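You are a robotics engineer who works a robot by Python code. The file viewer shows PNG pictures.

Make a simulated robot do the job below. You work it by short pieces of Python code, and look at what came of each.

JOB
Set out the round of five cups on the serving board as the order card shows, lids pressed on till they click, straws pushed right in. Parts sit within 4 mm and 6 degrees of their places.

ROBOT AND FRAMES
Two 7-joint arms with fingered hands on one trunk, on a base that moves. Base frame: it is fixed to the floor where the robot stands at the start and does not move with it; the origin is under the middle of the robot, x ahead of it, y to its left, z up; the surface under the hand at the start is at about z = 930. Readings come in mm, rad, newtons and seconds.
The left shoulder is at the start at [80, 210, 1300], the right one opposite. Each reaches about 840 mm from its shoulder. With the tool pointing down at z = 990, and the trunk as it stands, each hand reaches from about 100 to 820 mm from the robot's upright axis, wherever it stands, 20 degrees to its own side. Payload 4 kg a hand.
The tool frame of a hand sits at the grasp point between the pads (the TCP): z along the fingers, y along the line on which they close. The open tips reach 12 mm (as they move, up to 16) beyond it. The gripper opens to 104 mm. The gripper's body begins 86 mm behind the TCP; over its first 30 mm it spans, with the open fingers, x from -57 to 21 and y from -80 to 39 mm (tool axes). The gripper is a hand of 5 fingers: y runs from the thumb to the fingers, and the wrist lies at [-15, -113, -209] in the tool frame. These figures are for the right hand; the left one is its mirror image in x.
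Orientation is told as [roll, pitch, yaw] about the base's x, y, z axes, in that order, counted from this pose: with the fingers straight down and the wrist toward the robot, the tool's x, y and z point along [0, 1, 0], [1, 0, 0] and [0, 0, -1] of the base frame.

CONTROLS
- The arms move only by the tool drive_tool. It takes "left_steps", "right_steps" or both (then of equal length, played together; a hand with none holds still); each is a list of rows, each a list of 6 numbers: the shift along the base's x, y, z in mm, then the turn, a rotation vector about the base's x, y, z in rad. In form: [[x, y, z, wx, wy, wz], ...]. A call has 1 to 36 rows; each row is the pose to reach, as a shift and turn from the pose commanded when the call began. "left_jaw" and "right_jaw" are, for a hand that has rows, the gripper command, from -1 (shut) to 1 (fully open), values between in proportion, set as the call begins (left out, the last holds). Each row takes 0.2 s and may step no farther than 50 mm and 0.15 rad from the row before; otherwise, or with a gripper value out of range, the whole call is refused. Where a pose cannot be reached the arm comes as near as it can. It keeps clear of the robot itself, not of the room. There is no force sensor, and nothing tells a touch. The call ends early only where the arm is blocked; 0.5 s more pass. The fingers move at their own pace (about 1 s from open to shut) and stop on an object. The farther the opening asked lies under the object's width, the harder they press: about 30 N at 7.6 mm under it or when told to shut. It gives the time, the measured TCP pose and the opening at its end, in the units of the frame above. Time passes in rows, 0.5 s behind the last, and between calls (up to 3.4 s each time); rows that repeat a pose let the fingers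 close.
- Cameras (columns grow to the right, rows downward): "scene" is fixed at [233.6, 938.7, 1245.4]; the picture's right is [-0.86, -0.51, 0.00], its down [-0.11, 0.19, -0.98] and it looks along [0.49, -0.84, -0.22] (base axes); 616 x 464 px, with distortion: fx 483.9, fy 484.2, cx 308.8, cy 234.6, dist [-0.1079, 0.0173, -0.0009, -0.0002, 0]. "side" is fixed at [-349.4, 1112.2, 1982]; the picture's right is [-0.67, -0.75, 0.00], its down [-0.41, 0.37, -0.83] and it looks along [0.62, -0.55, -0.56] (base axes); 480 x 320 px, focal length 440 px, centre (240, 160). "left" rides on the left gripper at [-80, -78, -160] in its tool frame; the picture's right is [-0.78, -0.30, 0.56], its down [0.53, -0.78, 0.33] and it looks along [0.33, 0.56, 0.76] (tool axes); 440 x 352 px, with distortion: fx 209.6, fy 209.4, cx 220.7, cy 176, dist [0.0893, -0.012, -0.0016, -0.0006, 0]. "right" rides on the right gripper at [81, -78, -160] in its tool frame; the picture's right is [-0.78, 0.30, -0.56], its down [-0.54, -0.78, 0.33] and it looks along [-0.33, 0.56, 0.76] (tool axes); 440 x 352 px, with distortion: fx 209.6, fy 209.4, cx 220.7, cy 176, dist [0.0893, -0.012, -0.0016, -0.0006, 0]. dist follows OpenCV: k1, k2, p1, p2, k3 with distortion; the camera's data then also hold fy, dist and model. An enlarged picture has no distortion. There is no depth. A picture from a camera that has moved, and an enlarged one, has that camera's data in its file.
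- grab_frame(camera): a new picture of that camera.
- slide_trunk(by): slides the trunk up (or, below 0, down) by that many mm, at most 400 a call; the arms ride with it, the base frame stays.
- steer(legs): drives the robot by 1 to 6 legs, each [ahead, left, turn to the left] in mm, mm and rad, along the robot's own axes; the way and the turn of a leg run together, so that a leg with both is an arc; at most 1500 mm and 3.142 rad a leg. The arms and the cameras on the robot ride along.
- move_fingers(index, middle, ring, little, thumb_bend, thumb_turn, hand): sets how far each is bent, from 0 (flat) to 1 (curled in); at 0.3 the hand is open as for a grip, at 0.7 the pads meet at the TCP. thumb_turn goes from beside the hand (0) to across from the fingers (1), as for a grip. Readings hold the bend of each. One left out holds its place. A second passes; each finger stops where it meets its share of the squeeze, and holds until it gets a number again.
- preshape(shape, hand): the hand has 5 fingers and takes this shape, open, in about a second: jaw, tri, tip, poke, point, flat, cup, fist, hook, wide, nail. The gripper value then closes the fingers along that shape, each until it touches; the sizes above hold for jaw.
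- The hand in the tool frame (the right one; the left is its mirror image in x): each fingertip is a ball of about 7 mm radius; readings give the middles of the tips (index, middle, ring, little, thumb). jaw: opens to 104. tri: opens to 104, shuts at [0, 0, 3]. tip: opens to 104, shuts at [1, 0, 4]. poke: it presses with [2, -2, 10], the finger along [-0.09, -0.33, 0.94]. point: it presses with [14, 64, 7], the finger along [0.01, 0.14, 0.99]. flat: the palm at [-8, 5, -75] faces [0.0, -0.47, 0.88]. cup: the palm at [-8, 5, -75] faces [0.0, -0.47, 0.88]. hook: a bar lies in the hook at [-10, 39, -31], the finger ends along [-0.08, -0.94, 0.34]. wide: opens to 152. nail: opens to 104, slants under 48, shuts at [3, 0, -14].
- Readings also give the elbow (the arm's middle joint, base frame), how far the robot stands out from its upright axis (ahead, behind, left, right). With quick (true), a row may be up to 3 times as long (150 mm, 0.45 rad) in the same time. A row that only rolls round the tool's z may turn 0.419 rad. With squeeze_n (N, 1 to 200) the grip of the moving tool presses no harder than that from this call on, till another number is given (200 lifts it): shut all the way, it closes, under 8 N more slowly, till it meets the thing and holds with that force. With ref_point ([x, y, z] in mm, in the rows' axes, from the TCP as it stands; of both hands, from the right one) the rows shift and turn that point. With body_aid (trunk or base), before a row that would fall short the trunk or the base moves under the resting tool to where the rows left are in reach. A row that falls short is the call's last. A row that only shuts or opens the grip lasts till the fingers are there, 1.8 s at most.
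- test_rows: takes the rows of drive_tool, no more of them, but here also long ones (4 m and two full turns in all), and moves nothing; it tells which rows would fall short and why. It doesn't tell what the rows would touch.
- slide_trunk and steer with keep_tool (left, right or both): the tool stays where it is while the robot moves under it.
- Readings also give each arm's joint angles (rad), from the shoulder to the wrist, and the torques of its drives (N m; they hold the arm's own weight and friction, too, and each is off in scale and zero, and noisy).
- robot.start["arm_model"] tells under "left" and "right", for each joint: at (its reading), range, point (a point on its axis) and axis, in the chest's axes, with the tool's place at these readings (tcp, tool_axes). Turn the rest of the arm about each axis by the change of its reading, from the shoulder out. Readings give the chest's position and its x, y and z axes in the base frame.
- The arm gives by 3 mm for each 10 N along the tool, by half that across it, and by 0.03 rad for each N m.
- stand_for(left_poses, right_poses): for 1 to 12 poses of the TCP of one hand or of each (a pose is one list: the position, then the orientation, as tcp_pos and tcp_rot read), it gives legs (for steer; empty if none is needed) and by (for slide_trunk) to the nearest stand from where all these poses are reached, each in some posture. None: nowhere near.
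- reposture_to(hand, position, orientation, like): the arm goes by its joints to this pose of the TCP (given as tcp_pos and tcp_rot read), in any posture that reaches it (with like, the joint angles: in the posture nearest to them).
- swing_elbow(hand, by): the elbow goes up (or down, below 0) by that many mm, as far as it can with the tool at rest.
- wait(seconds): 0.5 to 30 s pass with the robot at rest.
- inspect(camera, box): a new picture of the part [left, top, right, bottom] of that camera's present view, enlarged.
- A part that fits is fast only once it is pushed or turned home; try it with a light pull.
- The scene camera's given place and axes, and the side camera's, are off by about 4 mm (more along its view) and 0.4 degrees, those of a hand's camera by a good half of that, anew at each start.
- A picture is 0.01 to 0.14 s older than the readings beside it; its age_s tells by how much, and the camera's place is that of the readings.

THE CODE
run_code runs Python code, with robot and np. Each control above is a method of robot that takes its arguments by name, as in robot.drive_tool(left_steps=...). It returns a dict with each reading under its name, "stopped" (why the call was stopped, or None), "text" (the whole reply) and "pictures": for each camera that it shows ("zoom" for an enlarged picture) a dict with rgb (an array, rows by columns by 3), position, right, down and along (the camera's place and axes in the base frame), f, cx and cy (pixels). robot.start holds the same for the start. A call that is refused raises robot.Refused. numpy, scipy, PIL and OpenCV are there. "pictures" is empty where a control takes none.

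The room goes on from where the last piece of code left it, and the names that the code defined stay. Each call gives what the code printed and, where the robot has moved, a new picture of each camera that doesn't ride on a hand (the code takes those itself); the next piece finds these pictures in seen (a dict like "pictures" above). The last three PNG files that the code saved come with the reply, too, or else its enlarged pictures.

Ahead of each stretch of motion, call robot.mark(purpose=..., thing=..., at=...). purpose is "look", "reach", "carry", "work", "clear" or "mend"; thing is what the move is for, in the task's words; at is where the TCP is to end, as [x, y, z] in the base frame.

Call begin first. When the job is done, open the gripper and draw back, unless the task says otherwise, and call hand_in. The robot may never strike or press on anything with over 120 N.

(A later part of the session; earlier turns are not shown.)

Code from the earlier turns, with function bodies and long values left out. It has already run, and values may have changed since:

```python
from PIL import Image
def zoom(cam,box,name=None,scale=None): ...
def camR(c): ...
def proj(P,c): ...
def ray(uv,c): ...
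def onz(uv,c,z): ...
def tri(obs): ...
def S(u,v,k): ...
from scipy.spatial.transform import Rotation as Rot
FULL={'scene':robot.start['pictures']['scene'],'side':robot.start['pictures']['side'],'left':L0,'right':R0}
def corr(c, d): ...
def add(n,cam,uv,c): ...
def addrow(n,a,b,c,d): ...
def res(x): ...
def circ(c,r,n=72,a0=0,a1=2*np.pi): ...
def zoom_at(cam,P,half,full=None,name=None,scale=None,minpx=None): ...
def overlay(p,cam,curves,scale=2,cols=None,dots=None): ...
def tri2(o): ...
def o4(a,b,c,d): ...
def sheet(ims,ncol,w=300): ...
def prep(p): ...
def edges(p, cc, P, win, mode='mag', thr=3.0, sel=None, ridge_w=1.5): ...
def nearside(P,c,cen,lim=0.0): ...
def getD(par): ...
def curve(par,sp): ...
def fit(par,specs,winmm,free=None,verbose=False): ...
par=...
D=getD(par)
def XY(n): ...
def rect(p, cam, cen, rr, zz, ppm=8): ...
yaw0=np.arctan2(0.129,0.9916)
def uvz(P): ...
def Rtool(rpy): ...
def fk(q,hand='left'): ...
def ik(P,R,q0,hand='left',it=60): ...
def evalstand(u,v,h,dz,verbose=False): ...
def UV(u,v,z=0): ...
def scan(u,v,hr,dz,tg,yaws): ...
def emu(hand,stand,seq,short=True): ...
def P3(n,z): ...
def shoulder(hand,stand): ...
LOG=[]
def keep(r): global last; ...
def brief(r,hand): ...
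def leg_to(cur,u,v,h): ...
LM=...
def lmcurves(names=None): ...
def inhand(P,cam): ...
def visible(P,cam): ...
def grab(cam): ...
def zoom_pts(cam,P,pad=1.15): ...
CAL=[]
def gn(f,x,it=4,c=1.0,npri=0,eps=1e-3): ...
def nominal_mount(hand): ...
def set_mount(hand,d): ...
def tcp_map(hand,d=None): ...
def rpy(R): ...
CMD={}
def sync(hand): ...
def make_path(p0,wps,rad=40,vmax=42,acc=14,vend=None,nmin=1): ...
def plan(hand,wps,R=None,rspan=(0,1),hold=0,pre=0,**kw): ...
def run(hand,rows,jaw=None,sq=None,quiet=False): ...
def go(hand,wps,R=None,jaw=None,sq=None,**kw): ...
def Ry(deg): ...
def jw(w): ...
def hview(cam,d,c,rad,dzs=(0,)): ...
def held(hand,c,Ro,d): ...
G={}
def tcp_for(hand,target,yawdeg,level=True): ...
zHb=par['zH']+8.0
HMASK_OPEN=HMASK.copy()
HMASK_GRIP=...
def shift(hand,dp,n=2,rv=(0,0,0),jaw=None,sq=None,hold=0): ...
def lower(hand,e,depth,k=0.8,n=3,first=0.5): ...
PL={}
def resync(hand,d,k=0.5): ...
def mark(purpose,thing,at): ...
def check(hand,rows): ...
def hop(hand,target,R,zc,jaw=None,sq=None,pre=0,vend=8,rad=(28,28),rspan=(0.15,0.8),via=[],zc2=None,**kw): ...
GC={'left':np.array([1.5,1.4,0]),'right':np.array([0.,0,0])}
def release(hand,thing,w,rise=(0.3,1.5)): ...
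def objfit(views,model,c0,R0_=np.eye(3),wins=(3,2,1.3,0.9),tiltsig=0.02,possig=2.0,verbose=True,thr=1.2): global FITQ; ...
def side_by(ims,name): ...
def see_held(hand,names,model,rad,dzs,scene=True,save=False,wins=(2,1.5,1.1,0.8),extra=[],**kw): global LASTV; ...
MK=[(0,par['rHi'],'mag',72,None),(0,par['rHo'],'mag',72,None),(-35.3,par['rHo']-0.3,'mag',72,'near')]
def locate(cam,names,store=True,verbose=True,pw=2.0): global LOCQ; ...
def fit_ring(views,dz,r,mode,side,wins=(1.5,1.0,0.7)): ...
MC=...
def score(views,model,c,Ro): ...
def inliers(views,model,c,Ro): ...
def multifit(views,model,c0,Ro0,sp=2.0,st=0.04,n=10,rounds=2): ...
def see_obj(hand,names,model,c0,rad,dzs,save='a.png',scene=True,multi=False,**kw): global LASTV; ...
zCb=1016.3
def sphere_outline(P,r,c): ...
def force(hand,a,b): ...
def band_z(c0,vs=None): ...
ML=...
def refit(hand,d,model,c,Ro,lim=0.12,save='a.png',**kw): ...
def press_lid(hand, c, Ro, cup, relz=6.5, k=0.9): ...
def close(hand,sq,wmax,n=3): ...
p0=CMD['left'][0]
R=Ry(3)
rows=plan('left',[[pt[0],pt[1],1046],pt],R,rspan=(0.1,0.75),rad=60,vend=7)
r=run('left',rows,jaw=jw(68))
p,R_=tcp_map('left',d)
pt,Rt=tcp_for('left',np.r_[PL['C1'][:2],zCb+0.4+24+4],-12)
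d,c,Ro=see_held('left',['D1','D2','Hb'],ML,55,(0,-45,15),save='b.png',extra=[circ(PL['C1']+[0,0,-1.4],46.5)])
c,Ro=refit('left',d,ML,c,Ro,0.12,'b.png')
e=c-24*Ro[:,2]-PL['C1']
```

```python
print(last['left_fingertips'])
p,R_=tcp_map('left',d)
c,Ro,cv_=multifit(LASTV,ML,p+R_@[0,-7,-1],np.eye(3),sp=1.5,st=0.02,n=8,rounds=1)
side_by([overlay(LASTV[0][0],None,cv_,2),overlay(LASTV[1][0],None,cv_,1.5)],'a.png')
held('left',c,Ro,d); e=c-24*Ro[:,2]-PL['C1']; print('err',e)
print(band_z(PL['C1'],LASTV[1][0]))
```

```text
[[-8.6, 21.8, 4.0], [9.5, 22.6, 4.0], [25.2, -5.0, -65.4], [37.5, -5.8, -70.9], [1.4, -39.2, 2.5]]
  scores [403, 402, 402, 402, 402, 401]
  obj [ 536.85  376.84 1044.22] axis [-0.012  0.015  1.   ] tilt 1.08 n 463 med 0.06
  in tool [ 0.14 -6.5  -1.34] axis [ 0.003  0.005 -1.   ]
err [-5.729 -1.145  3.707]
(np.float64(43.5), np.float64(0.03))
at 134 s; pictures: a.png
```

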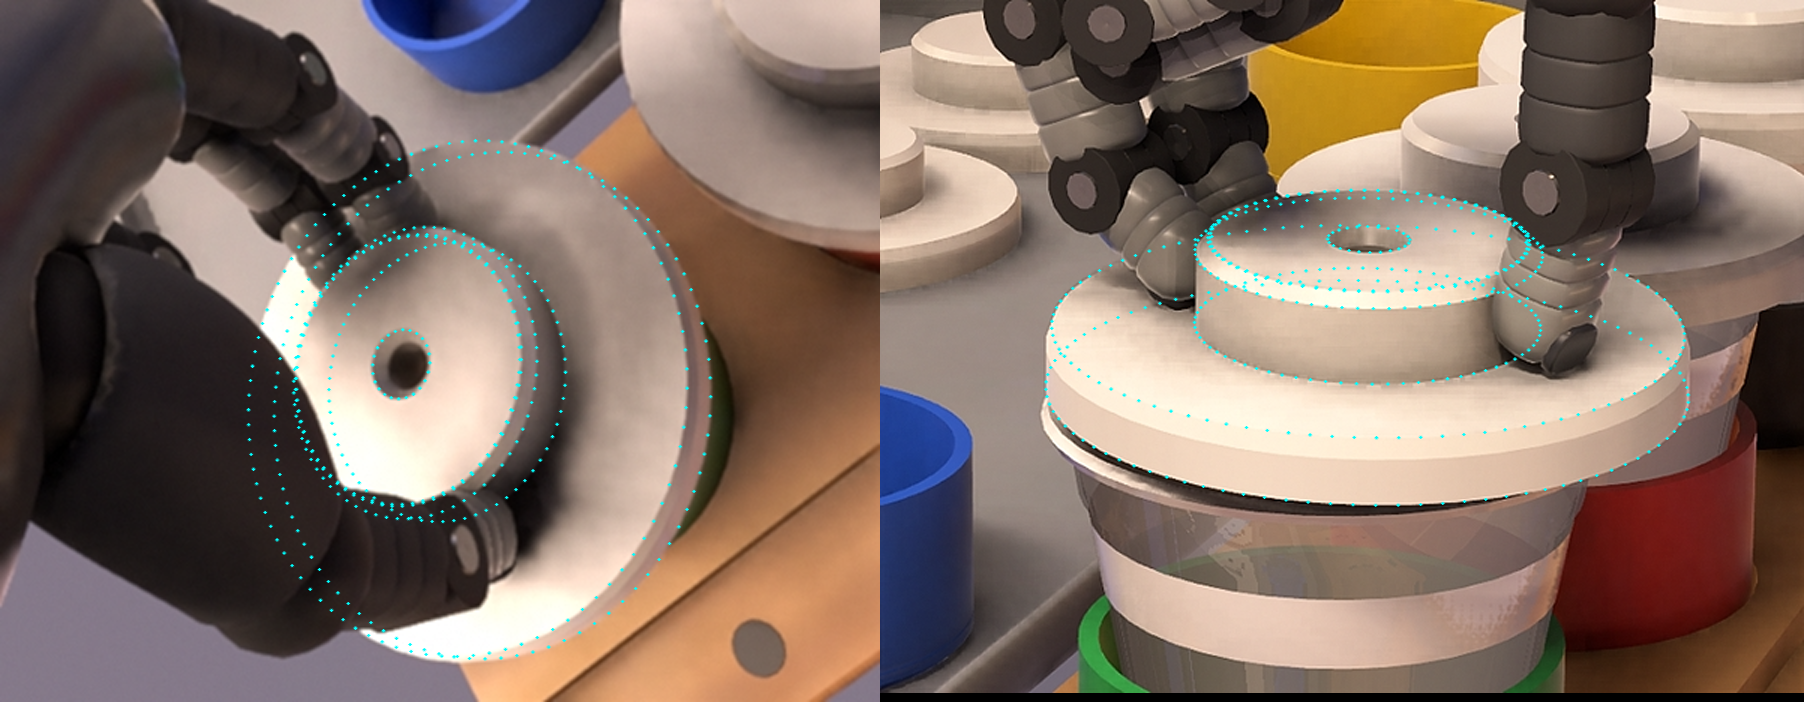

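```python
dxy=(PL['C1']-c)[:2]
shift('left',[dxy[0],dxy[1],-1.5],2,rv=np.cross(Ro[:,2],[0,0,1]))
d,c,Ro=see_held('left',['D1','D2','Hb'],ML,55,(0,-45,15),save='b.png',extra=[circ(PL['C1']+[0,0,-1.4],46.5)]); c,Ro=refit('left',d,ML,c,Ro,0.12,'b.png')
e=c-24*Ro[:,2]-PL['C1']; print('err',e); assert FITQ<0.13 and np.linalg.norm(e[:2])<2.5
free=last
mark('work','lid for place 1',np.r_[PL['C1'][:2],1033])
press_lid('left',c,Ro,PL['C1'])
d,c,Ro=see_held('left',['D1','D2','Hb'],ML,55,(0,-45,15),save='a.png'); c,Ro=refit('left',d,ML,c,Ro)
bz=band_z(np.r_[c[:2],PL['C1'][2]],LASTV[1][0]); print('lid',c-PL['C1'],'force',force('left',free,last),'band',bz,'lid over cup',c[2]-PL['C1'][2]-bz[1])
```

```text
t 135.2 rows 2 stop None tcp [549.3, 377.6, 1043.9] err [-0.277 -0.402  2.072] rot [0.002, -0.005, -0.083] w 42.0 elbow uvz [-349.  313. 1003.]
  locate left ['D1', 'D2', 'Hb'] n 222 med 0.03 d [ 0.58 -0.6   2.94] [ 0.12  0.12 -0.15]
  obj [ 542.88  378.52 1043.85] axis [-0.  0.  1.] tilt 0.02 n 468 med 0.06
  in tool [ 0.14 -6.49 -1.38] axis [ 0.005  0.004 -1.   ]
err [0.025 0.895 3.329]
t 136.9 rows 7 stop None tcp [548.1, 378.1, 1031.9] err [-1.46   0.908 10.901] rot [0.003, -0.013, -0.082] w 42.4 elbow uvz [-332.  303. 1000.]
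  locate left ['D1', 'D2', 'Hb'] n 222 med 0.03 d [ 0.62 -0.28  2.26] [ 0.1   0.12 -0.12]
  obj [ 542.47  377.38 1033.19] axis [-0.005 -0.003  1.   ] tilt 0.35 n 467 med 0.06
  in tool [ 0.16 -6.74 -1.97] axis [ 0.002  0.009 -1.   ]
lid [-0.39  -0.243 16.67 ] force [ -0.4   0.6 -24.7] band (np.float64(36.4), np.float64(-0.75)) lid over cup 17.41972521871992
at 137 s; pictures: scene, side, b.png, a.png
```

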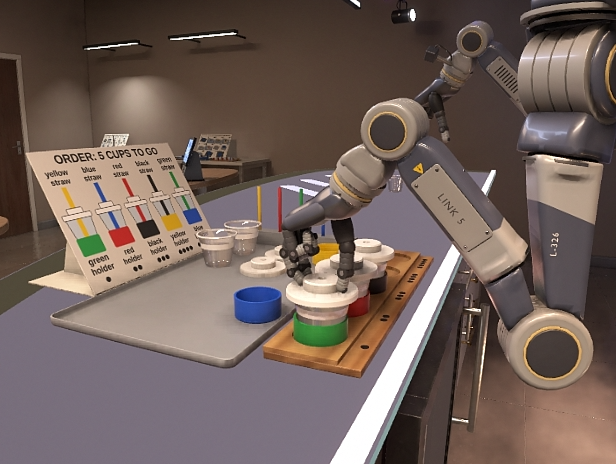

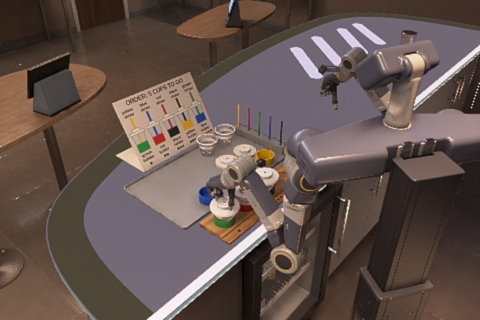

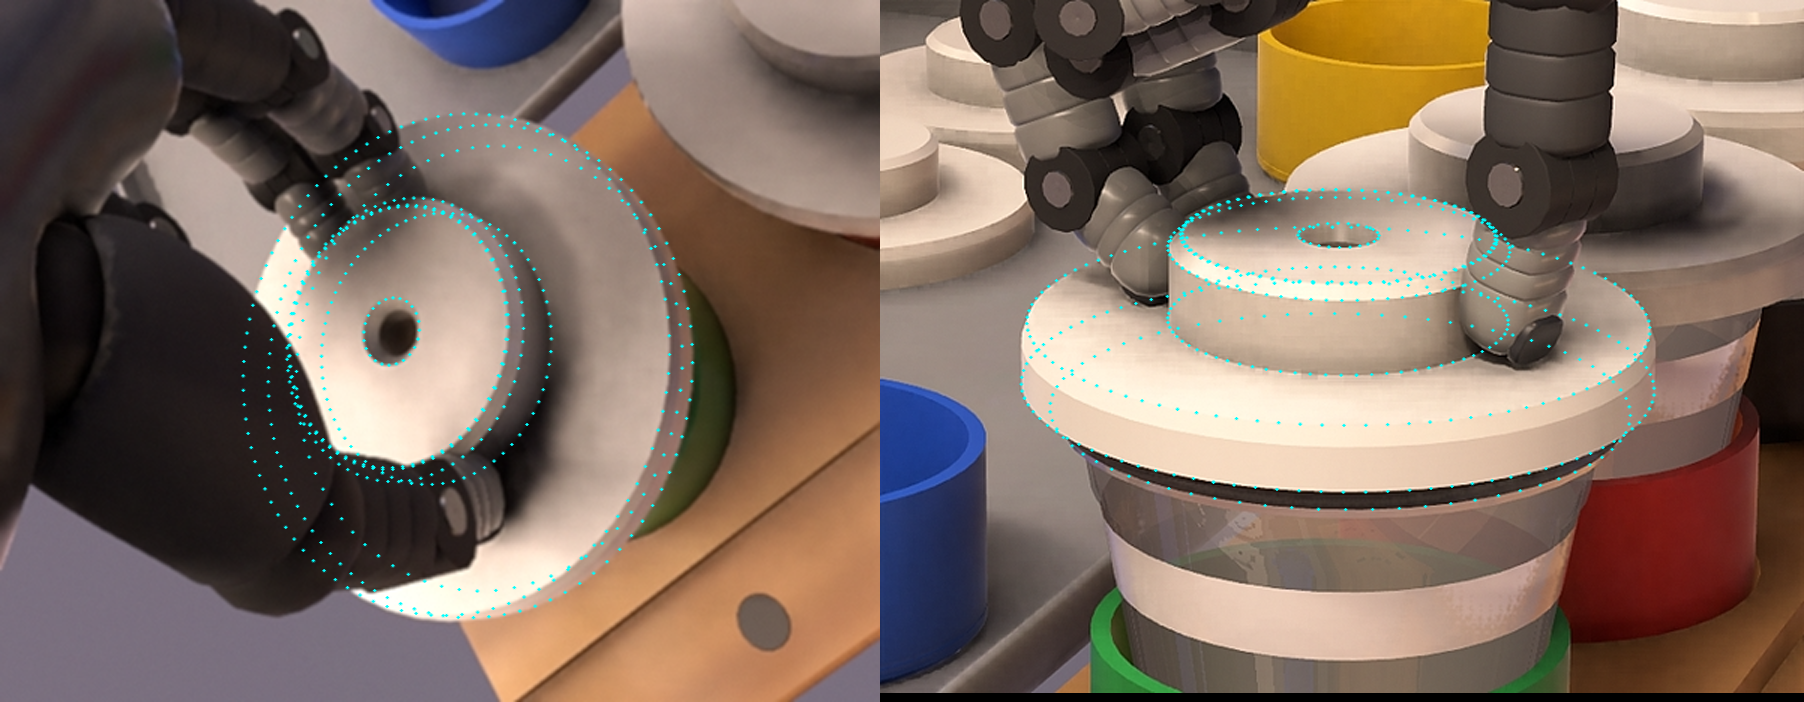

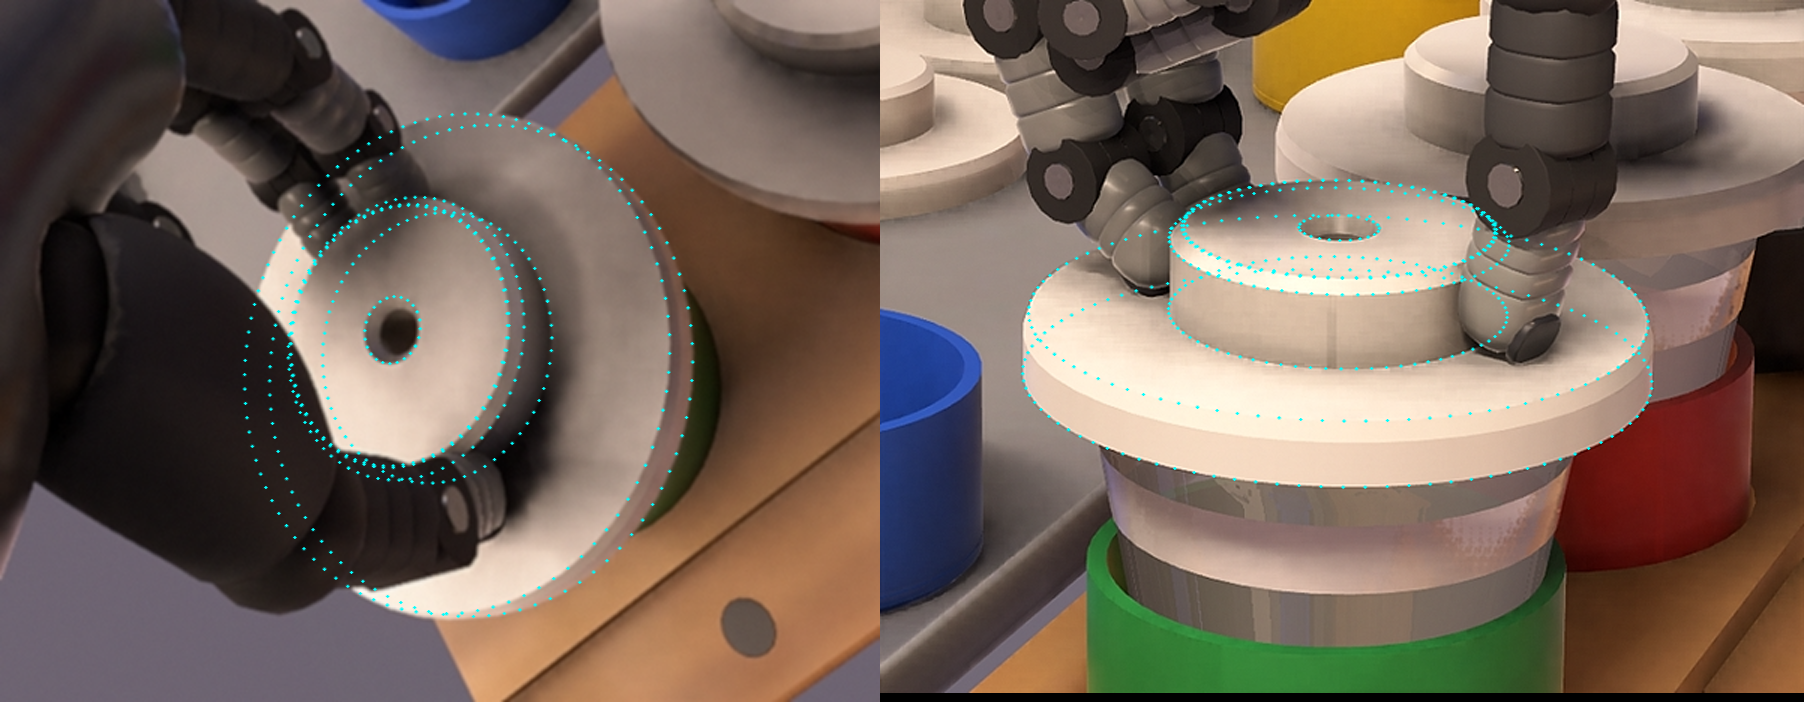

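```python
shift('left',[0.9,0.0,14.0],4)
d,c,Ro=see_held('left',['D1','D2','Hb'],ML,55,(0,-45,15),save='a.png'); c,Ro=refit('left',d,ML,c,Ro)
bz=band_z(np.r_[c[:2],PL['C1'][2]],LASTV[1][0]); loc=c[2]-PL['C1'][2]-bz[1]; print('lid',c-P3('R1',zCb),'force',force('left',free,last),'band',bz,'lid over cup',loc)
assert bz[1]>1.2 and loc<17.8
e=c-P3('R1',zCb+17.5)
shift('left',[-0.7*e[0],-0.7*e[1],-e[2]-0.4],1)
d,c,Ro=see_held('left',['D1','D2','Hb'],ML,55,(0,-45,15),save='b.png'); print('lid',c-P3('R1',zCb)); resync('left',d,0.7)
```

```text
t 138.1 rows 4 stop None tcp [552.6, 378.7, 1035.3] err [2.14  1.508 0.301] rot [0.001, -0.002, -0.083] w 42.2 elbow uvz [-341.  309. 1004.]
  locate left ['D1', 'D2', 'Hb'] n 222 med 0.04 d [ 1.32 -0.84  4.12] [ 0.08  0.12 -0.13]
  obj [ 544.6   379.76 1036.49] axis [0.004 0.002 1.   ] tilt 0.22 n 472 med 0.07
  in tool [ 0.15 -6.6  -1.58] axis [ 0.003  0.008 -1.   ]
lid [-0.15   1.878 20.186] force [-3.1 -1.2  0.8] band (np.float64(37.0), np.float64(2.52)) lid over cup 17.449867878721857
t 138.7 rows 1 stop None tcp [551.8, 377.5, 1032.0] err [1.235 1.622 0.087] rot [0.003, -0.005, -0.081] w 42.2 elbow uvz [-333.  301. 1002.]
  locate left ['D1', 'D2', 'Hb'] n 222 med 0.03 d [ 0.91 -0.55  2.67] [ 0.08  0.11 -0.17]
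  obj [ 544.12  377.76 1033.84] axis [ 0.001 -0.006  1.   ] tilt 0.37 n 475 med 0.06
  in tool [ 0.22 -6.57 -1.72] axis [-0.004  0.007 -1.   ]
lid [-0.628 -0.116 17.536]
  map tcp [ 550.66  377.01 1032.15] rpy deg [ 0.12 -0.35 -4.67] off cmd [0.1  1.14 0.24] [-0.1  -0.07 -0.02]
at 139 s; pictures: scene, side, a.png, b.png
```

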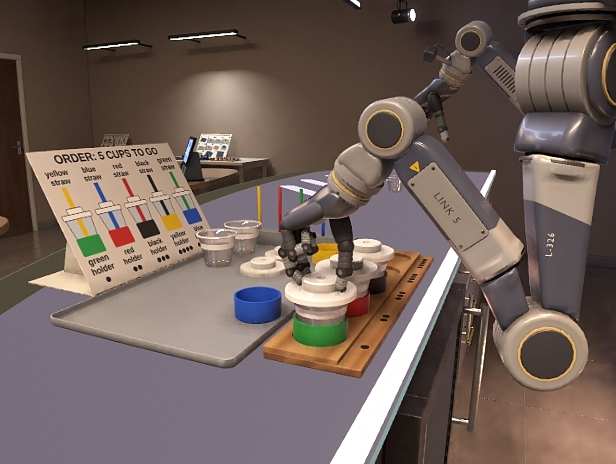

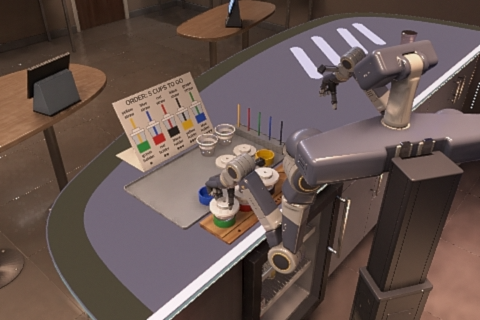

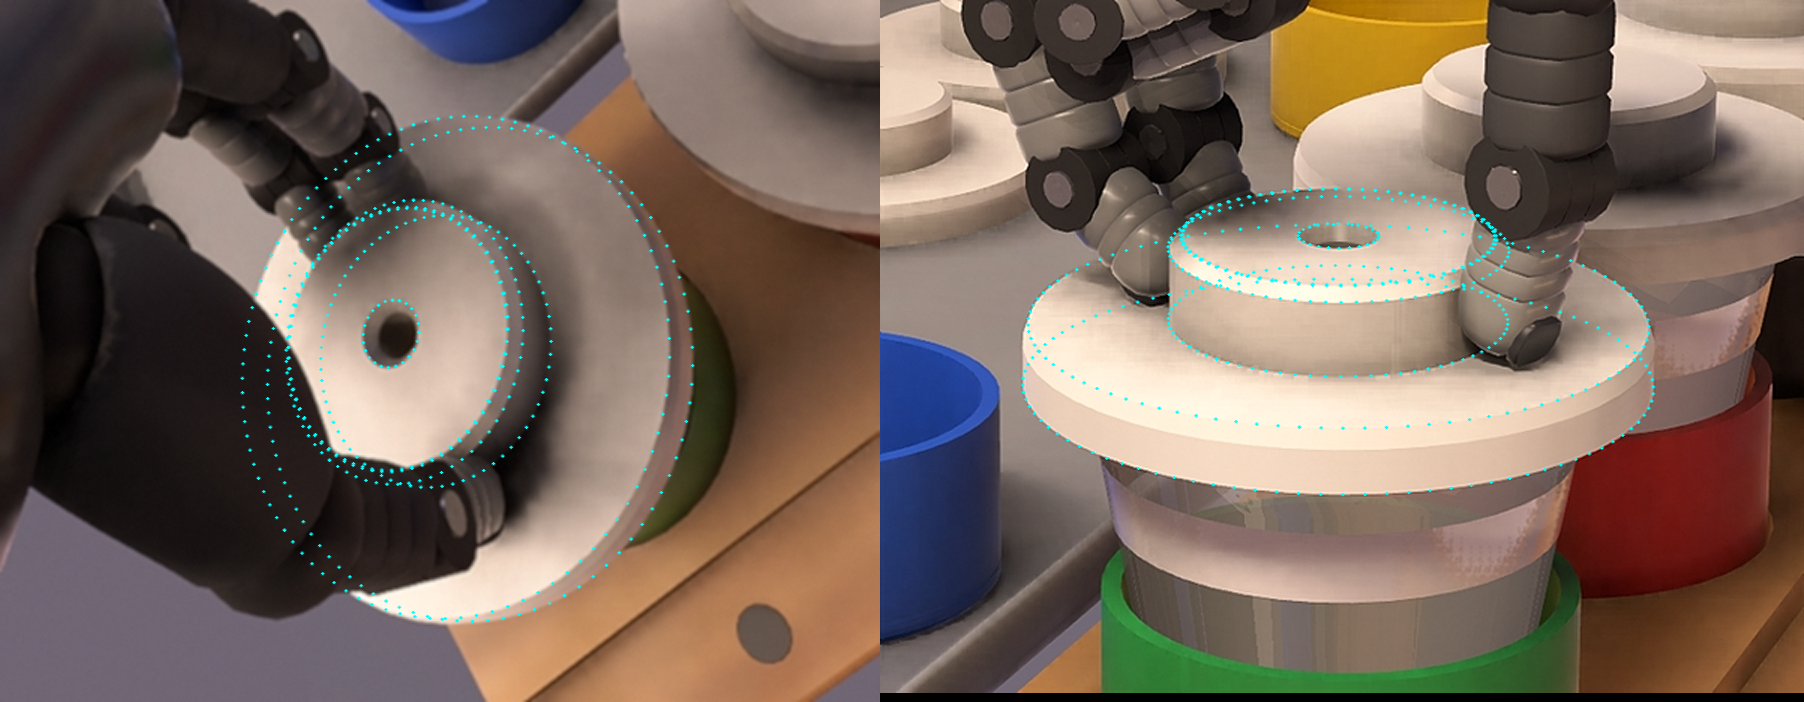

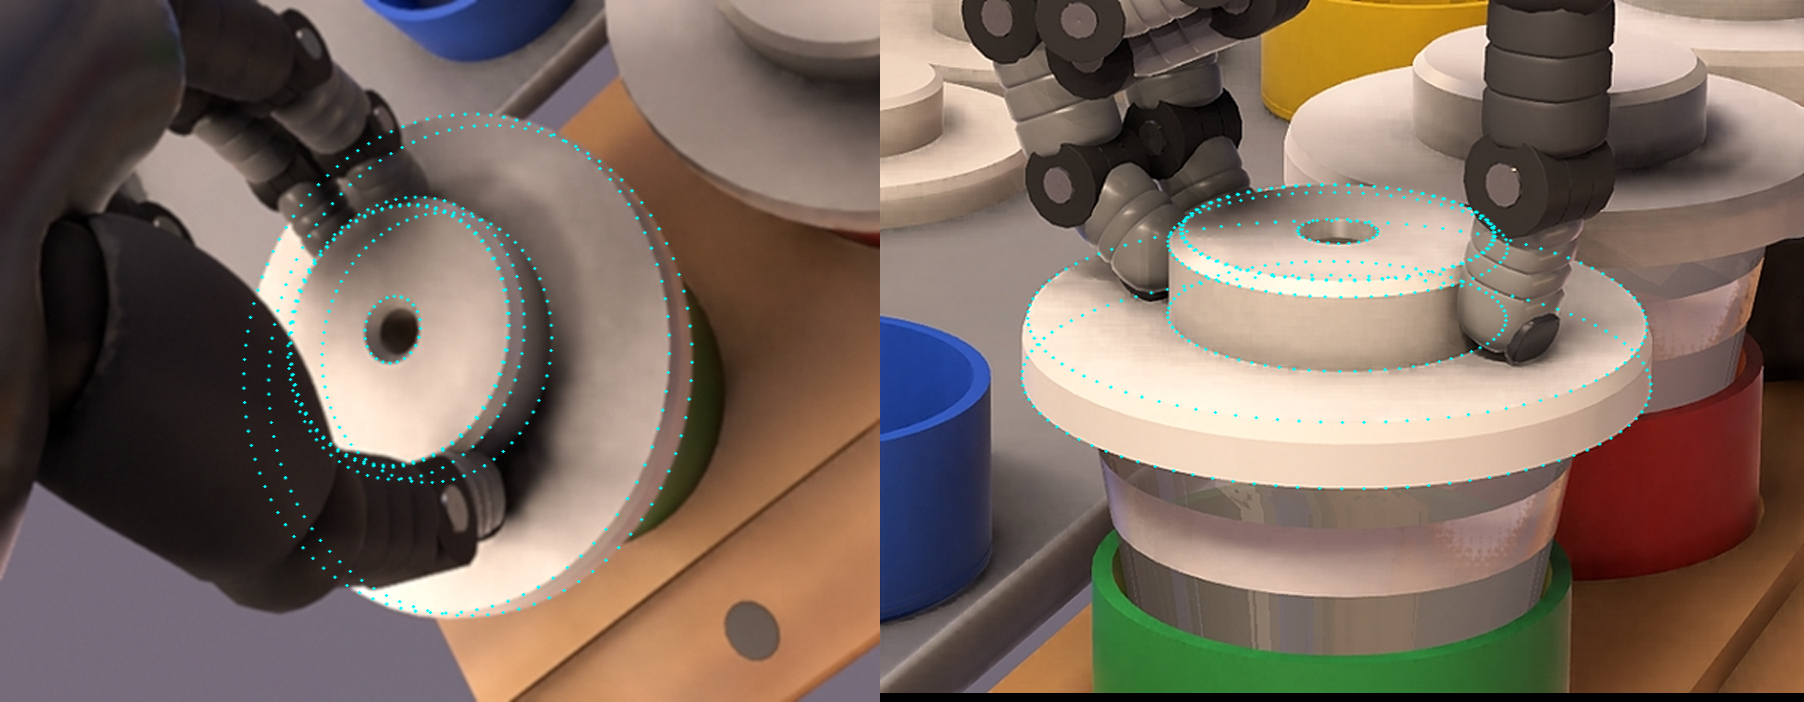

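```python
r=release('left','lid in place 1',90,rise=(0.1,0.6,4,18,38,50)); print(r['left_tcp_pos'],r['left_joint angles'])
cur=np.mean([l['robot x, y, heading'] for l in LOG[-6:]],0)
lg=leg_to(cur,35,108,yaw0+np.radians(36)); print(cur,lg)
for t in np.linspace(0,1,6):
    th=lg[2]*t; a=cur[2]+th/2; B=cur[:2]+np.array([[np.cos(a),-np.sin(a)],[np.sin(a),np.cos(a)]])@np.array(lg[:2])*t*np.sinc(th/2/np.pi)
    Rb=Rot.from_euler('z',th).as_matrix(); f=lambda P: uvz(np.r_[B,0]+Rb@(np.array(P)-np.r_[cur[:2],0])).round()
    print(uvz(np.r_[B,0]).round(),'Ltcp',f(r['left_tcp_pos']),'Lelb',f(r['left_elbow']),'Rtcp',f(r['right_tcp_pos']),'Relb',f(r['right_elbow']))
assert r['left_tcp_pos'][2]>1075
mark('reach','blue holder',P3('Hb',964))
r=keep(robot.steer(legs=[lg])); print(r['stopped'],r['robot x, y, heading'],uvz(np.r_[r['robot x, y, heading'][:2],0]))
r=keep(robot.preshape(shape='tri',hand='right')); brief(r,'right')
HMASK=HMASK_OPEN
grab('right')
for i in (1,2,3):
    par[f'xT{i}'],par[f'yT{i}']=XY(f'R{i}')
Image.fromarray(overlay(FULL['right'],'right',lmcurves(['R4','R5','Hb','Hy','L4','L5','C4','C5']+[n for n in LM if n[0]=='D']),3)).save('a.png')
```

```text
[550.6, 376.7, 1081.5] [1.431, 0.426, -0.675, 2.347, 0.497, -1.972, 0.042]
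[ 83.1   183.5    -0.474] [-0.6995351759690863, -219.89074508130162, 1.2316847711175845]
[-171.  106.    0.] Ltcp [-303.  595. 1082.] Lelb [-390.  356. 1019.] Rtcp [ 254.  549. 1216.] Relb [ 255.  244. 1206.]
[-132.   86.    0.] Ltcp [-379.  527. 1082.] Lelb [-405.  274. 1019.] Rtcp [ 172.  619. 1216.] Relb [ 248.  324. 1206.]
[-90.  75.   0.] Ltcp [-436.  444. 1082.] Lelb [-400.  192. 1019.] Rtcp [  76.  667. 1216.] Relb [ 221.  399. 1207.]
[-46.  76.   0.] Ltcp [-472.  348. 1082.] Lelb [-376.  113. 1019.] Rtcp [ -30.  690. 1216.] Relb [ 176.  465. 1206.]
[-3. 87.  0.] Ltcp [-483.  247. 1082.] Lelb [-332.   43. 1019.] Rtcp [-138.  686. 1216.] Relb [ 117.  519. 1206.]
[ 35. 108.   0.] Ltcp [-469.  147. 1082.] Lelb [-273.  -15. 1019.] Rtcp [-241.  657. 1216.] Relb [  46.  556. 1206.]
None [109.2, -21.5, 0.758] [ 35.406 105.509   0.   ]
t 145.4 stop None tcp [623.5, 319.4, 1214.6] rot [-0.003, 0.001, 0.754] w 102.0 elbow [560.2, 23.6, 1206.3]
   q [0.188, 1.309, -0.649, 1.374, 0.501, -1.836, 0.555] tips [[7.9, 58.4, 2.6], [-9.3, 59.0, 4.0], [-24.8, -6.7, -50.3], [-37.0, -9.0, -55.5], [-0.5, -59.2, 1.5]]
at 145 s; pictures: scene, side, a.png
```

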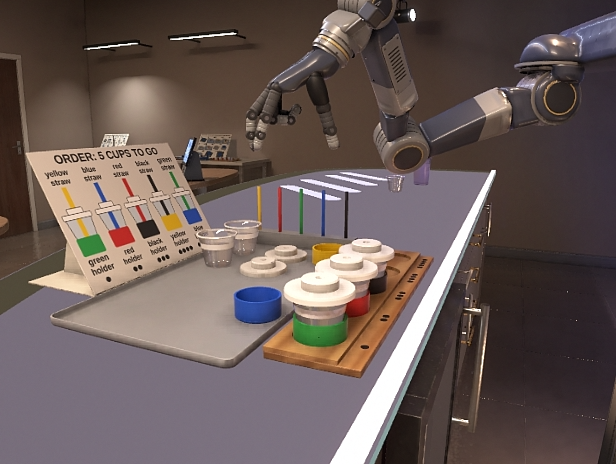

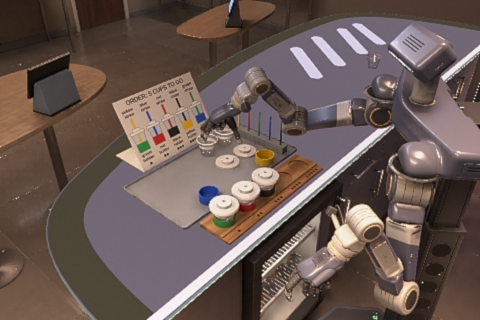

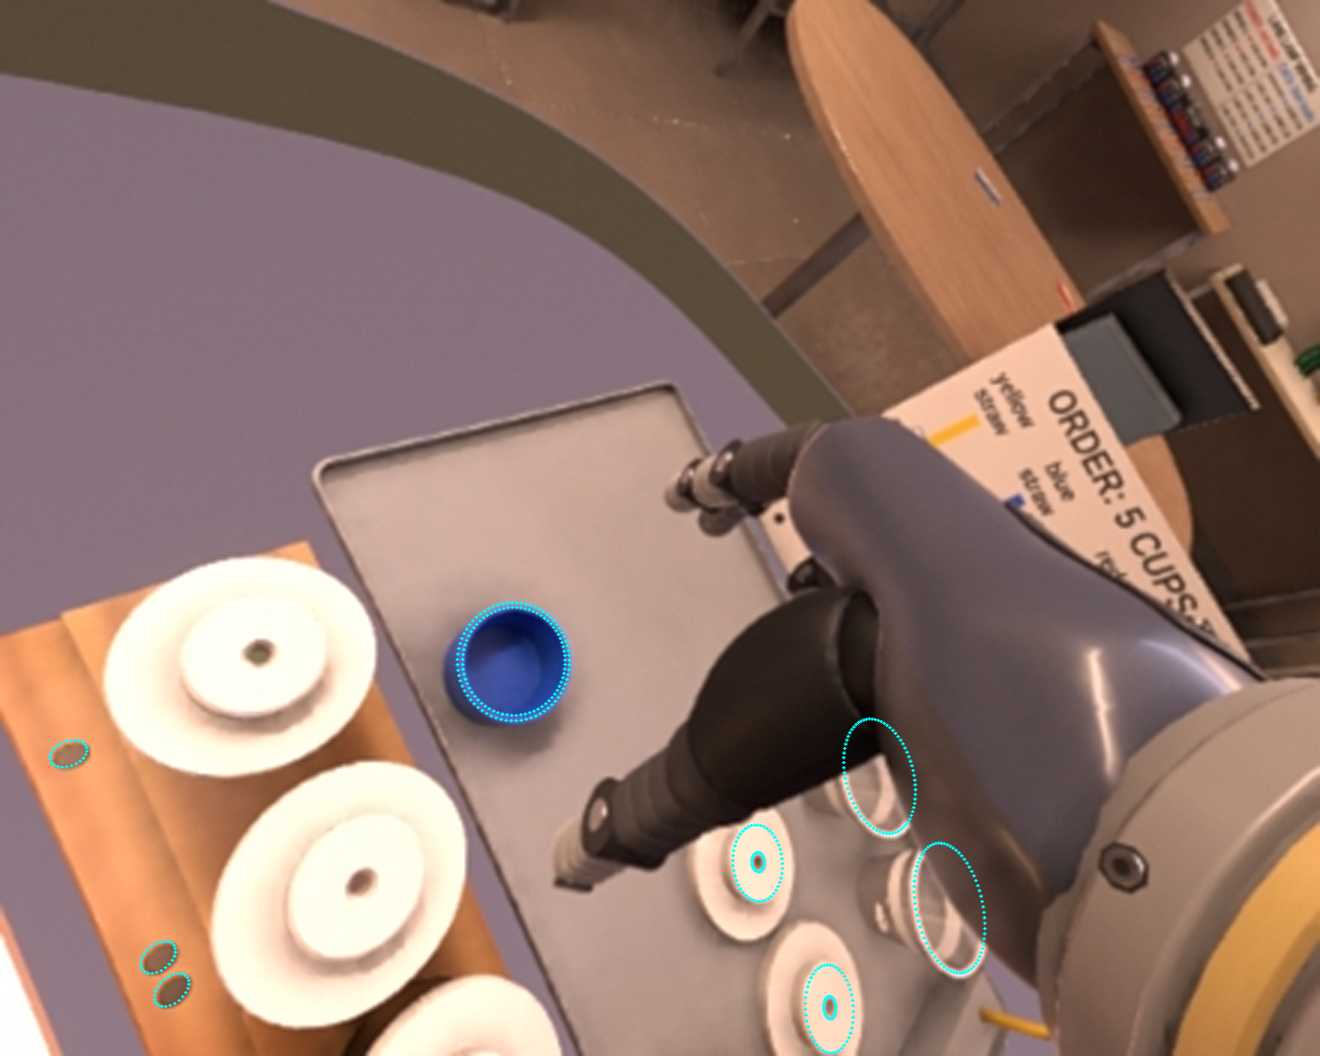

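```python
print(D['right'][:3],np.degrees(D['right'][3:]))
d=locate('right',['D1','D2','Hb','L4','L5'],pw=1.0); p,R=tcp_map('right',d); print(p,np.degrees(rpy(R)),last['right_tcp_pos'],np.degrees(last['right_tcp_rot']))
grab('scene')
for i in (1,2,3):
    c0=P3(f'R{i}',zCb+17.5); vw=[(hview('scene',D['scene'],c0,58,(0,-45)),None)]
    if i<3: vw.append((hview('right',d,c0,55,(0,-24)),'right'))
    c,Ro,_=objfit(vw,ML,c0); PL[f'L{i}']=c; print(i,c-c0)
tips=p+np.array(last['right_fingertips'])[[0,1,4]]@R.T
vs=corr(zoom_pts('scene',np.vstack([tips+8,tips-8])),D['scene']); vh=corr(zoom_pts('right',np.vstack([tips+8,tips-8])),d)
Image.fromarray(overlay(vs,None,[sphere_outline(t,7,vs) for t in tips],2.5)).save('a.png')
Image.fromarray(overlay(vh,None,[sphere_outline(t,7,vh) for t in tips],2.5)).save('b.png')
```

```text
[-0.311 -0.004 -4.25 ] [-0.111  0.051 -0.059]
  locate right ['D1', 'D2', 'Hb', 'L4', 'L5'] n 279 med 0.05 d [-0.4  -1.01 -5.25] [-0.07  0.01 -0.01]
[ 621.89   318.687 1214.668] [-0.071  0.08  43.235] [623.5, 319.4, 1214.6] [-0.172  0.057 43.201]
  obj [ 546.17  377.74 1033.94] axis [ 0. -0.  1.] tilt 0.03 n 518 med 0.08
1 [ 1.42  -0.144  0.145]
  obj [ 559.14  266.54 1033.91] axis [ 0. -0.  1.] tilt 0.00 n 504 med 0.08
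2 [-0.095  0.004  0.109]
  obj [ 573.76  154.34 1033.82] axis [ 0. -0.  1.] tilt 0.01 n 243 med 0.04
3 [ 0.004 -0.797  0.023]
at 145 s; pictures: a.png, b.png
```

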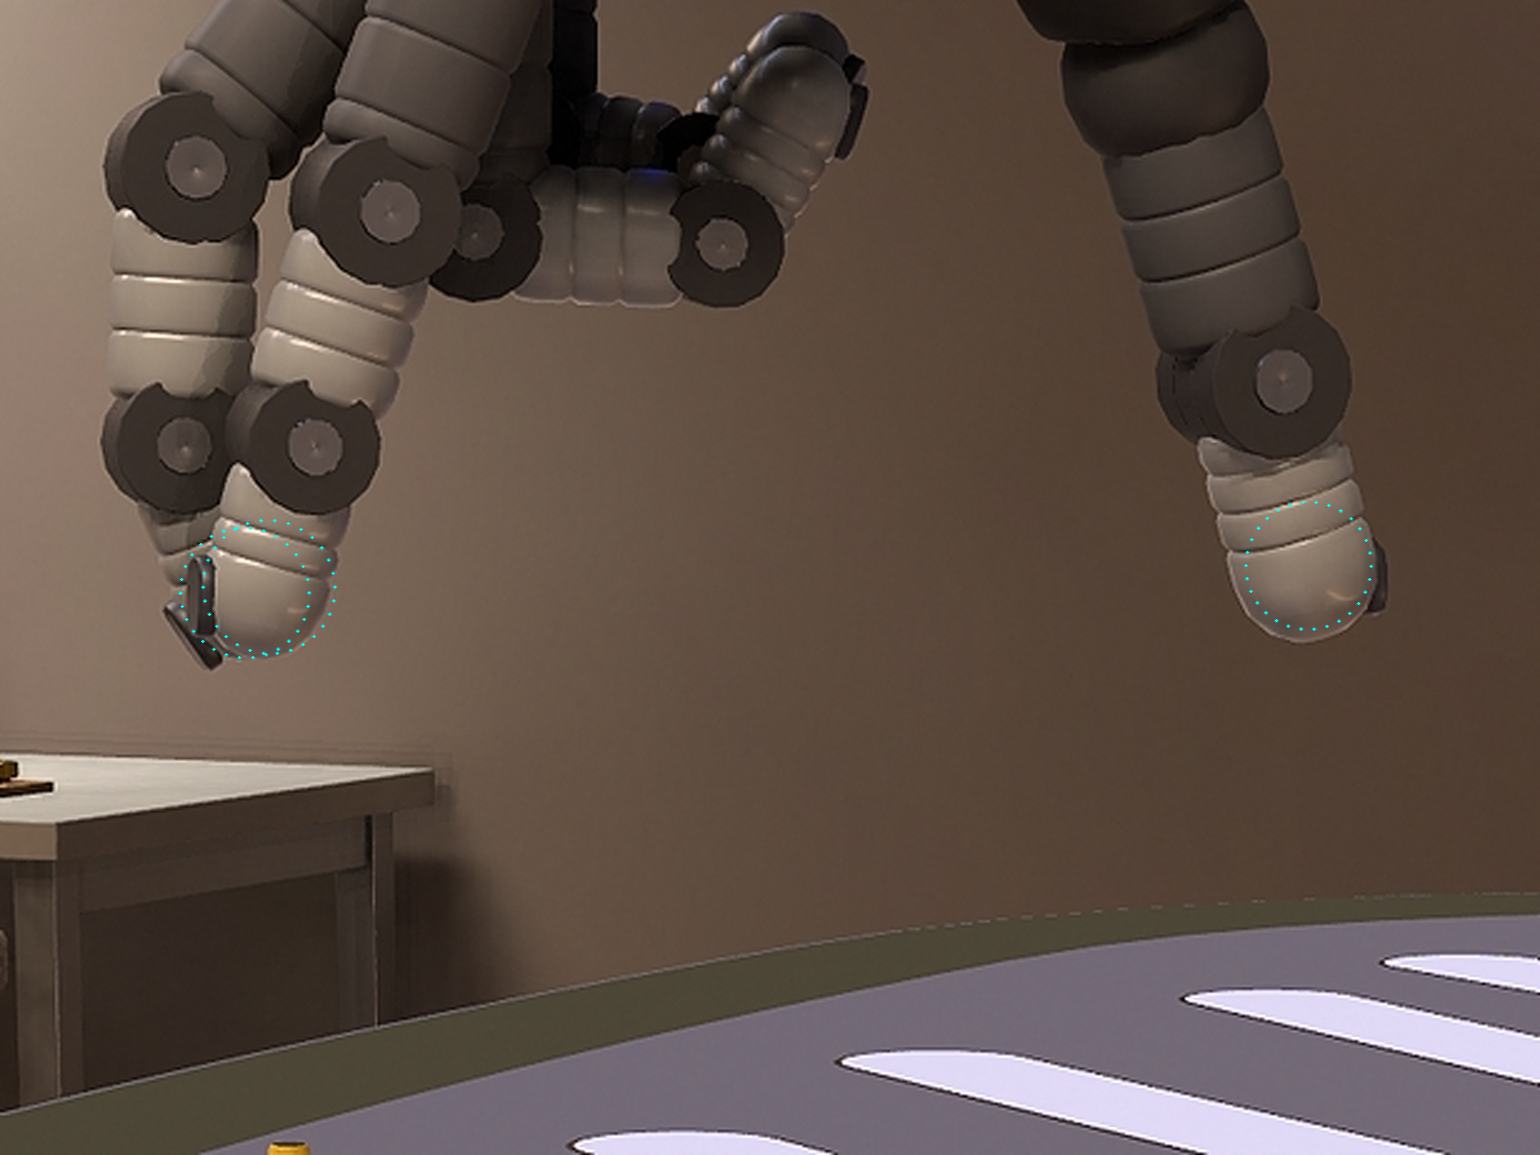

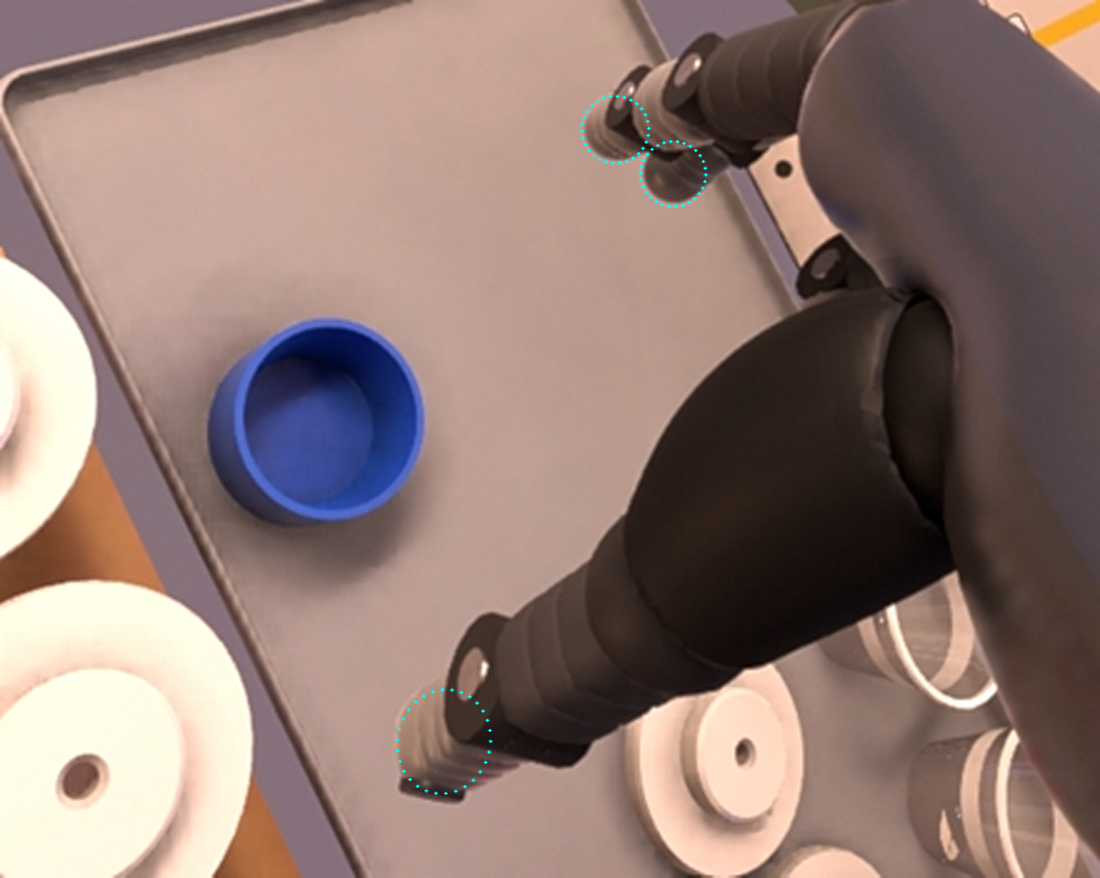

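```python
par['zT']=1033.88; par['zT2']=1033.88-13.98; par['rT2']=49.6
def add_lid(i,c):
    par[f'xT{i}'],par[f'yT{i}']=c[:2]; LM[f'T{i}']=[('zT','rLh','+',24),('zT','rLk','mag',48),('zT2','rT2','mag',72)]
for i in (1,2,3): add_lid(i,PL[f'L{i}'])
D['right']=np.mean([c_['d'] for c_ in CAL if c_['cam']=='right'],0)
CMD['right']=tcp_map('right',d)
GC['right']=np.array([-1.0,0.5,0])
R=Ry(45); pt=P3('Hb',963.5)-R@GC['right']
mark('reach','blue holder',pt)
rows=plan('right',[[pt[0],pt[1],1090],pt+[0,0,30]],R,rspan=(0,0.6),rad=50,vend=9); check('right',rows); r=run('right',rows); print(r['right_joint angles'])
d=locate('right',['Hb','T1','T2','L4','D1']); resync('right',d,0.6)
Image.fromarray(overlay(corr(FULL['right'],d),None,lmcurves(['Hb','T1','T2','L4']),2.5)).save('a.png')
```

```text
t 148.4 rows 10 stop None tcp [686.3, 333.7, 993.0] err [ 0.617 -1.26  -0.5  ] rot [-0.001, -0.001, 0.915] w 102.0 elbow uvz [  98.  514. 1103.]
[0.293, 0.913, -0.747, 1.147, 0.435, -1.223, 0.251]
  locate right ['Hb', 'T1'] n 125 med 0.05 d [-1.85 -0.37 -4.82] [-0.11  0.01 -0.04]
  map tcp [685.01 334.03 991.53] rpy deg [-0.07  0.   52.48] off cmd [-0.67 -0.93 -1.97] [-0.05 -0.06  0.07]
at 148 s; pictures: scene, side, a.png
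```

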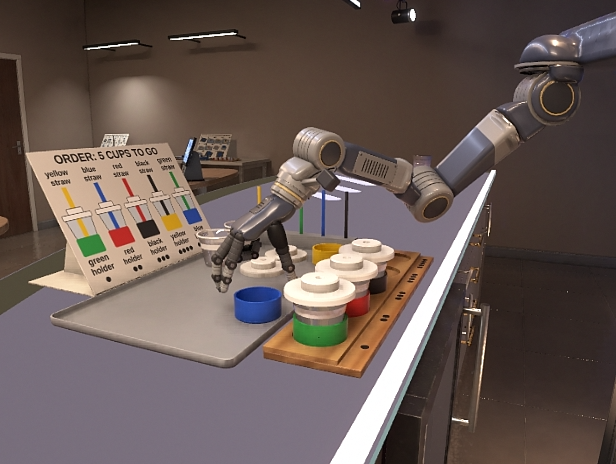

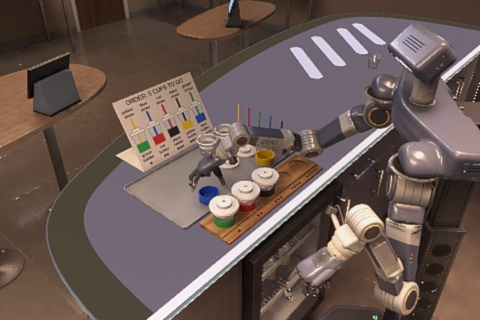

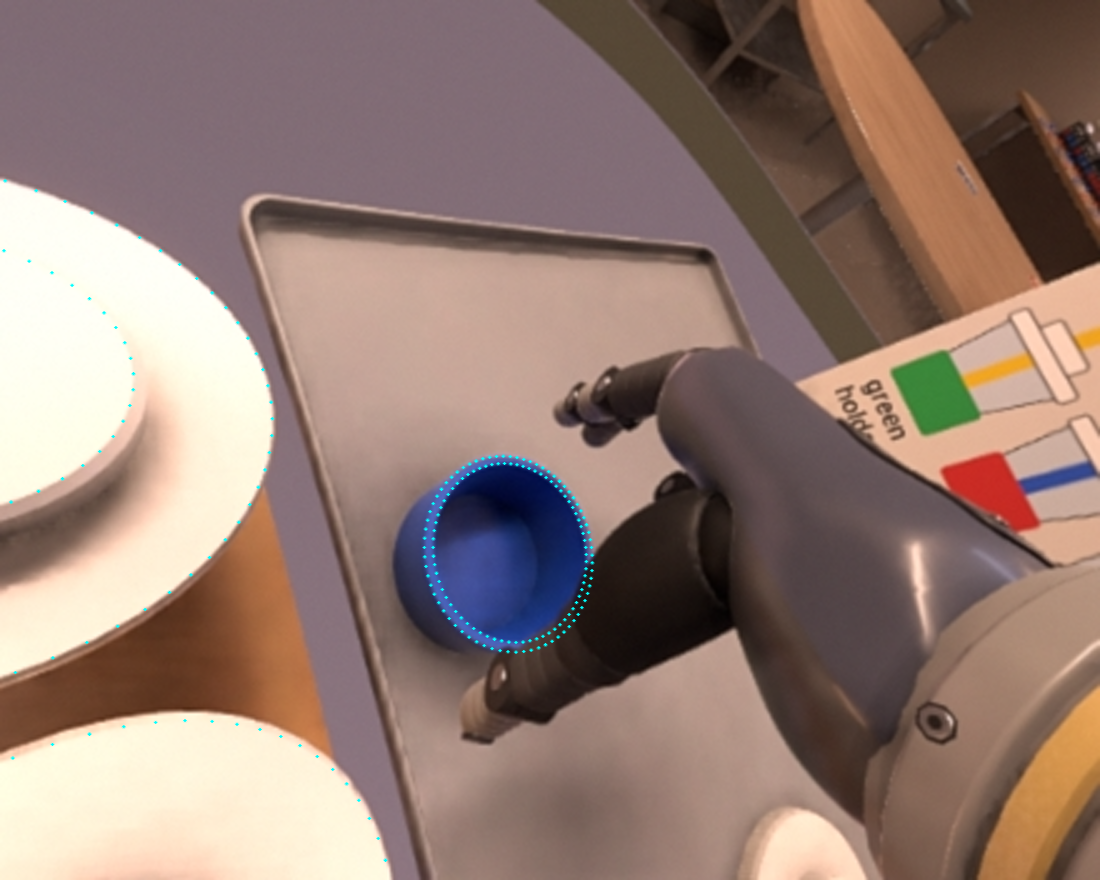

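```python
go('right',[pt],R,acc=9)
close('right',12,74,n=3)
HMASK=HMASK_GRIP
def guess_y(hand):
    t=np.array(last[hand+'_fingertips']); return ((t[0,1]+t[1,1])/2+t[4,1])/2+0.6
G['right']=(np.array([-1.0,guess_y('right'),-5.5]),np.array([0,0,-1.]))
d,c,Ro=see_held('right',['T1'],MK,42,(0,-36),save='a.png'); c,Ro=refit('right',d,MK,c,Ro,0.13); resync('right',d,0.3); print('moved',c-P3('Hb',par['zH']))
assert Ro[2,2]>0.999 and FITQ<0.2
pt,Rt=tcp_for('right',P3('R5',zHb+7+3.5),10)
mark('carry','blue holder',pt-[0,0,10.5])
hop('right',pt,Rt,1022,vend=6,rad=(30,22),via=[UV(30,724,1022)],rspan=(0.15,0.85))
print(last['right_joint angles'])
d,c,Ro=see_held('right',['R4','D3','D4','D5','Hy','T3','L4'],MK,42,(0,-36),save='b.png',extra=lmcurves(['R5']),scene=False); c,Ro=refit('right',d,MK,c,Ro,0.1,'b.png')
resync('right',d); e=c-36*Ro[:,2]-P3('R5',par['zR']); print('err',e)
```

```text
t 149.6 rows 4 stop None tcp [685.8, 334.6, 965.2] err [ 0.117 -0.36   1.7  ] rot [-0.001, 0.001, 0.915] w 102.0 elbow uvz [  99.  506. 1096.]
t 151.5 rows 3 stop None tcp [685.8, 334.7, 965.2] err [ 0.117 -0.26   1.7  ] rot [-0.001, 0.001, 0.915] w 70.0 elbow uvz [  99.  506. 1096.]
  tips [[9.4, 42.8, 4.3], [-9.1, 44.6, 2.7], [-24.5, -7.2, -60.2], [-36.1, -8.7, -66.0], [0.1, -42.4, 2.7]]
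  locate right ['T1'] n 46 med 0.02 d [-1.5  -0.37 -5.03] [-0.1   0.01 -0.05]
  obj [687.58 335.45 969.23] axis [-0.004  0.018  1.   ] tilt 1.05 n 273 med 0.14
  in tool [-1.69  2.44 -4.87] axis [ 0.013  0.012 -1.   ]
  scores [106, 106, 106, 106, 95, 94]
  obj [688.21 335.67 967.96] axis [-0.004 -0.005  1.   ] tilt 0.36 n 118 med 0.03
  scores [143, 132, 124, 114, 110, 107]
  obj [685.53 339.04 970.25] axis [-0.002 -0.001  1.   ] tilt 0.14 n 168 med 0.05
  obj [687.9  335.55 968.68] axis [-0.004  0.002  1.   ] tilt 0.26 n 280 med 0.08
  in tool [-1.88  2.71 -4.32] axis [ 0.004 -0.001 -1.   ]
  map tcp [684.76 334.55 964.36] rpy deg [-0.04 -0.02 52.35] off cmd [-0.92 -0.41  0.86] [-0.01 -0.04 -0.06]
moved [1.119 0.804 0.081]
t 155.7 rows 18 stop None tcp [599.9, -68.0, 985.7] err [ 0.354 -1.455  2.908] rot [0.001, 0.006, 0.302] w 69.3 elbow uvz [ 133.  252. 1004.]
[1.319, -0.113, -0.557, 2.297, 0.138, -1.588, -0.284]
  locate right ['D4', 'D5', 'Hy', 'L4', 'R4'] n 492 med 0.04 d [-1.2  -0.18 -3.66] [-0.08  0.09  0.02]
  obj [601.68 -70.61 989.7 ] axis [ 0.014 -0.016  1.   ] tilt 1.23 n 118 med 0.05
  in tool [-2.99  2.36 -4.04] axis [-0.019  0.005 -1.   ]
  map tcp [598.52 -68.46 985.66] rpy deg [ 0.02  0.19 17.28] off cmd [-1.03 -1.92  2.87] [-0.24  0.1  -0.13]
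err [-1.531 -2.482  6.171]
at 156 s; pictures: scene, side, a.png, b.png
```

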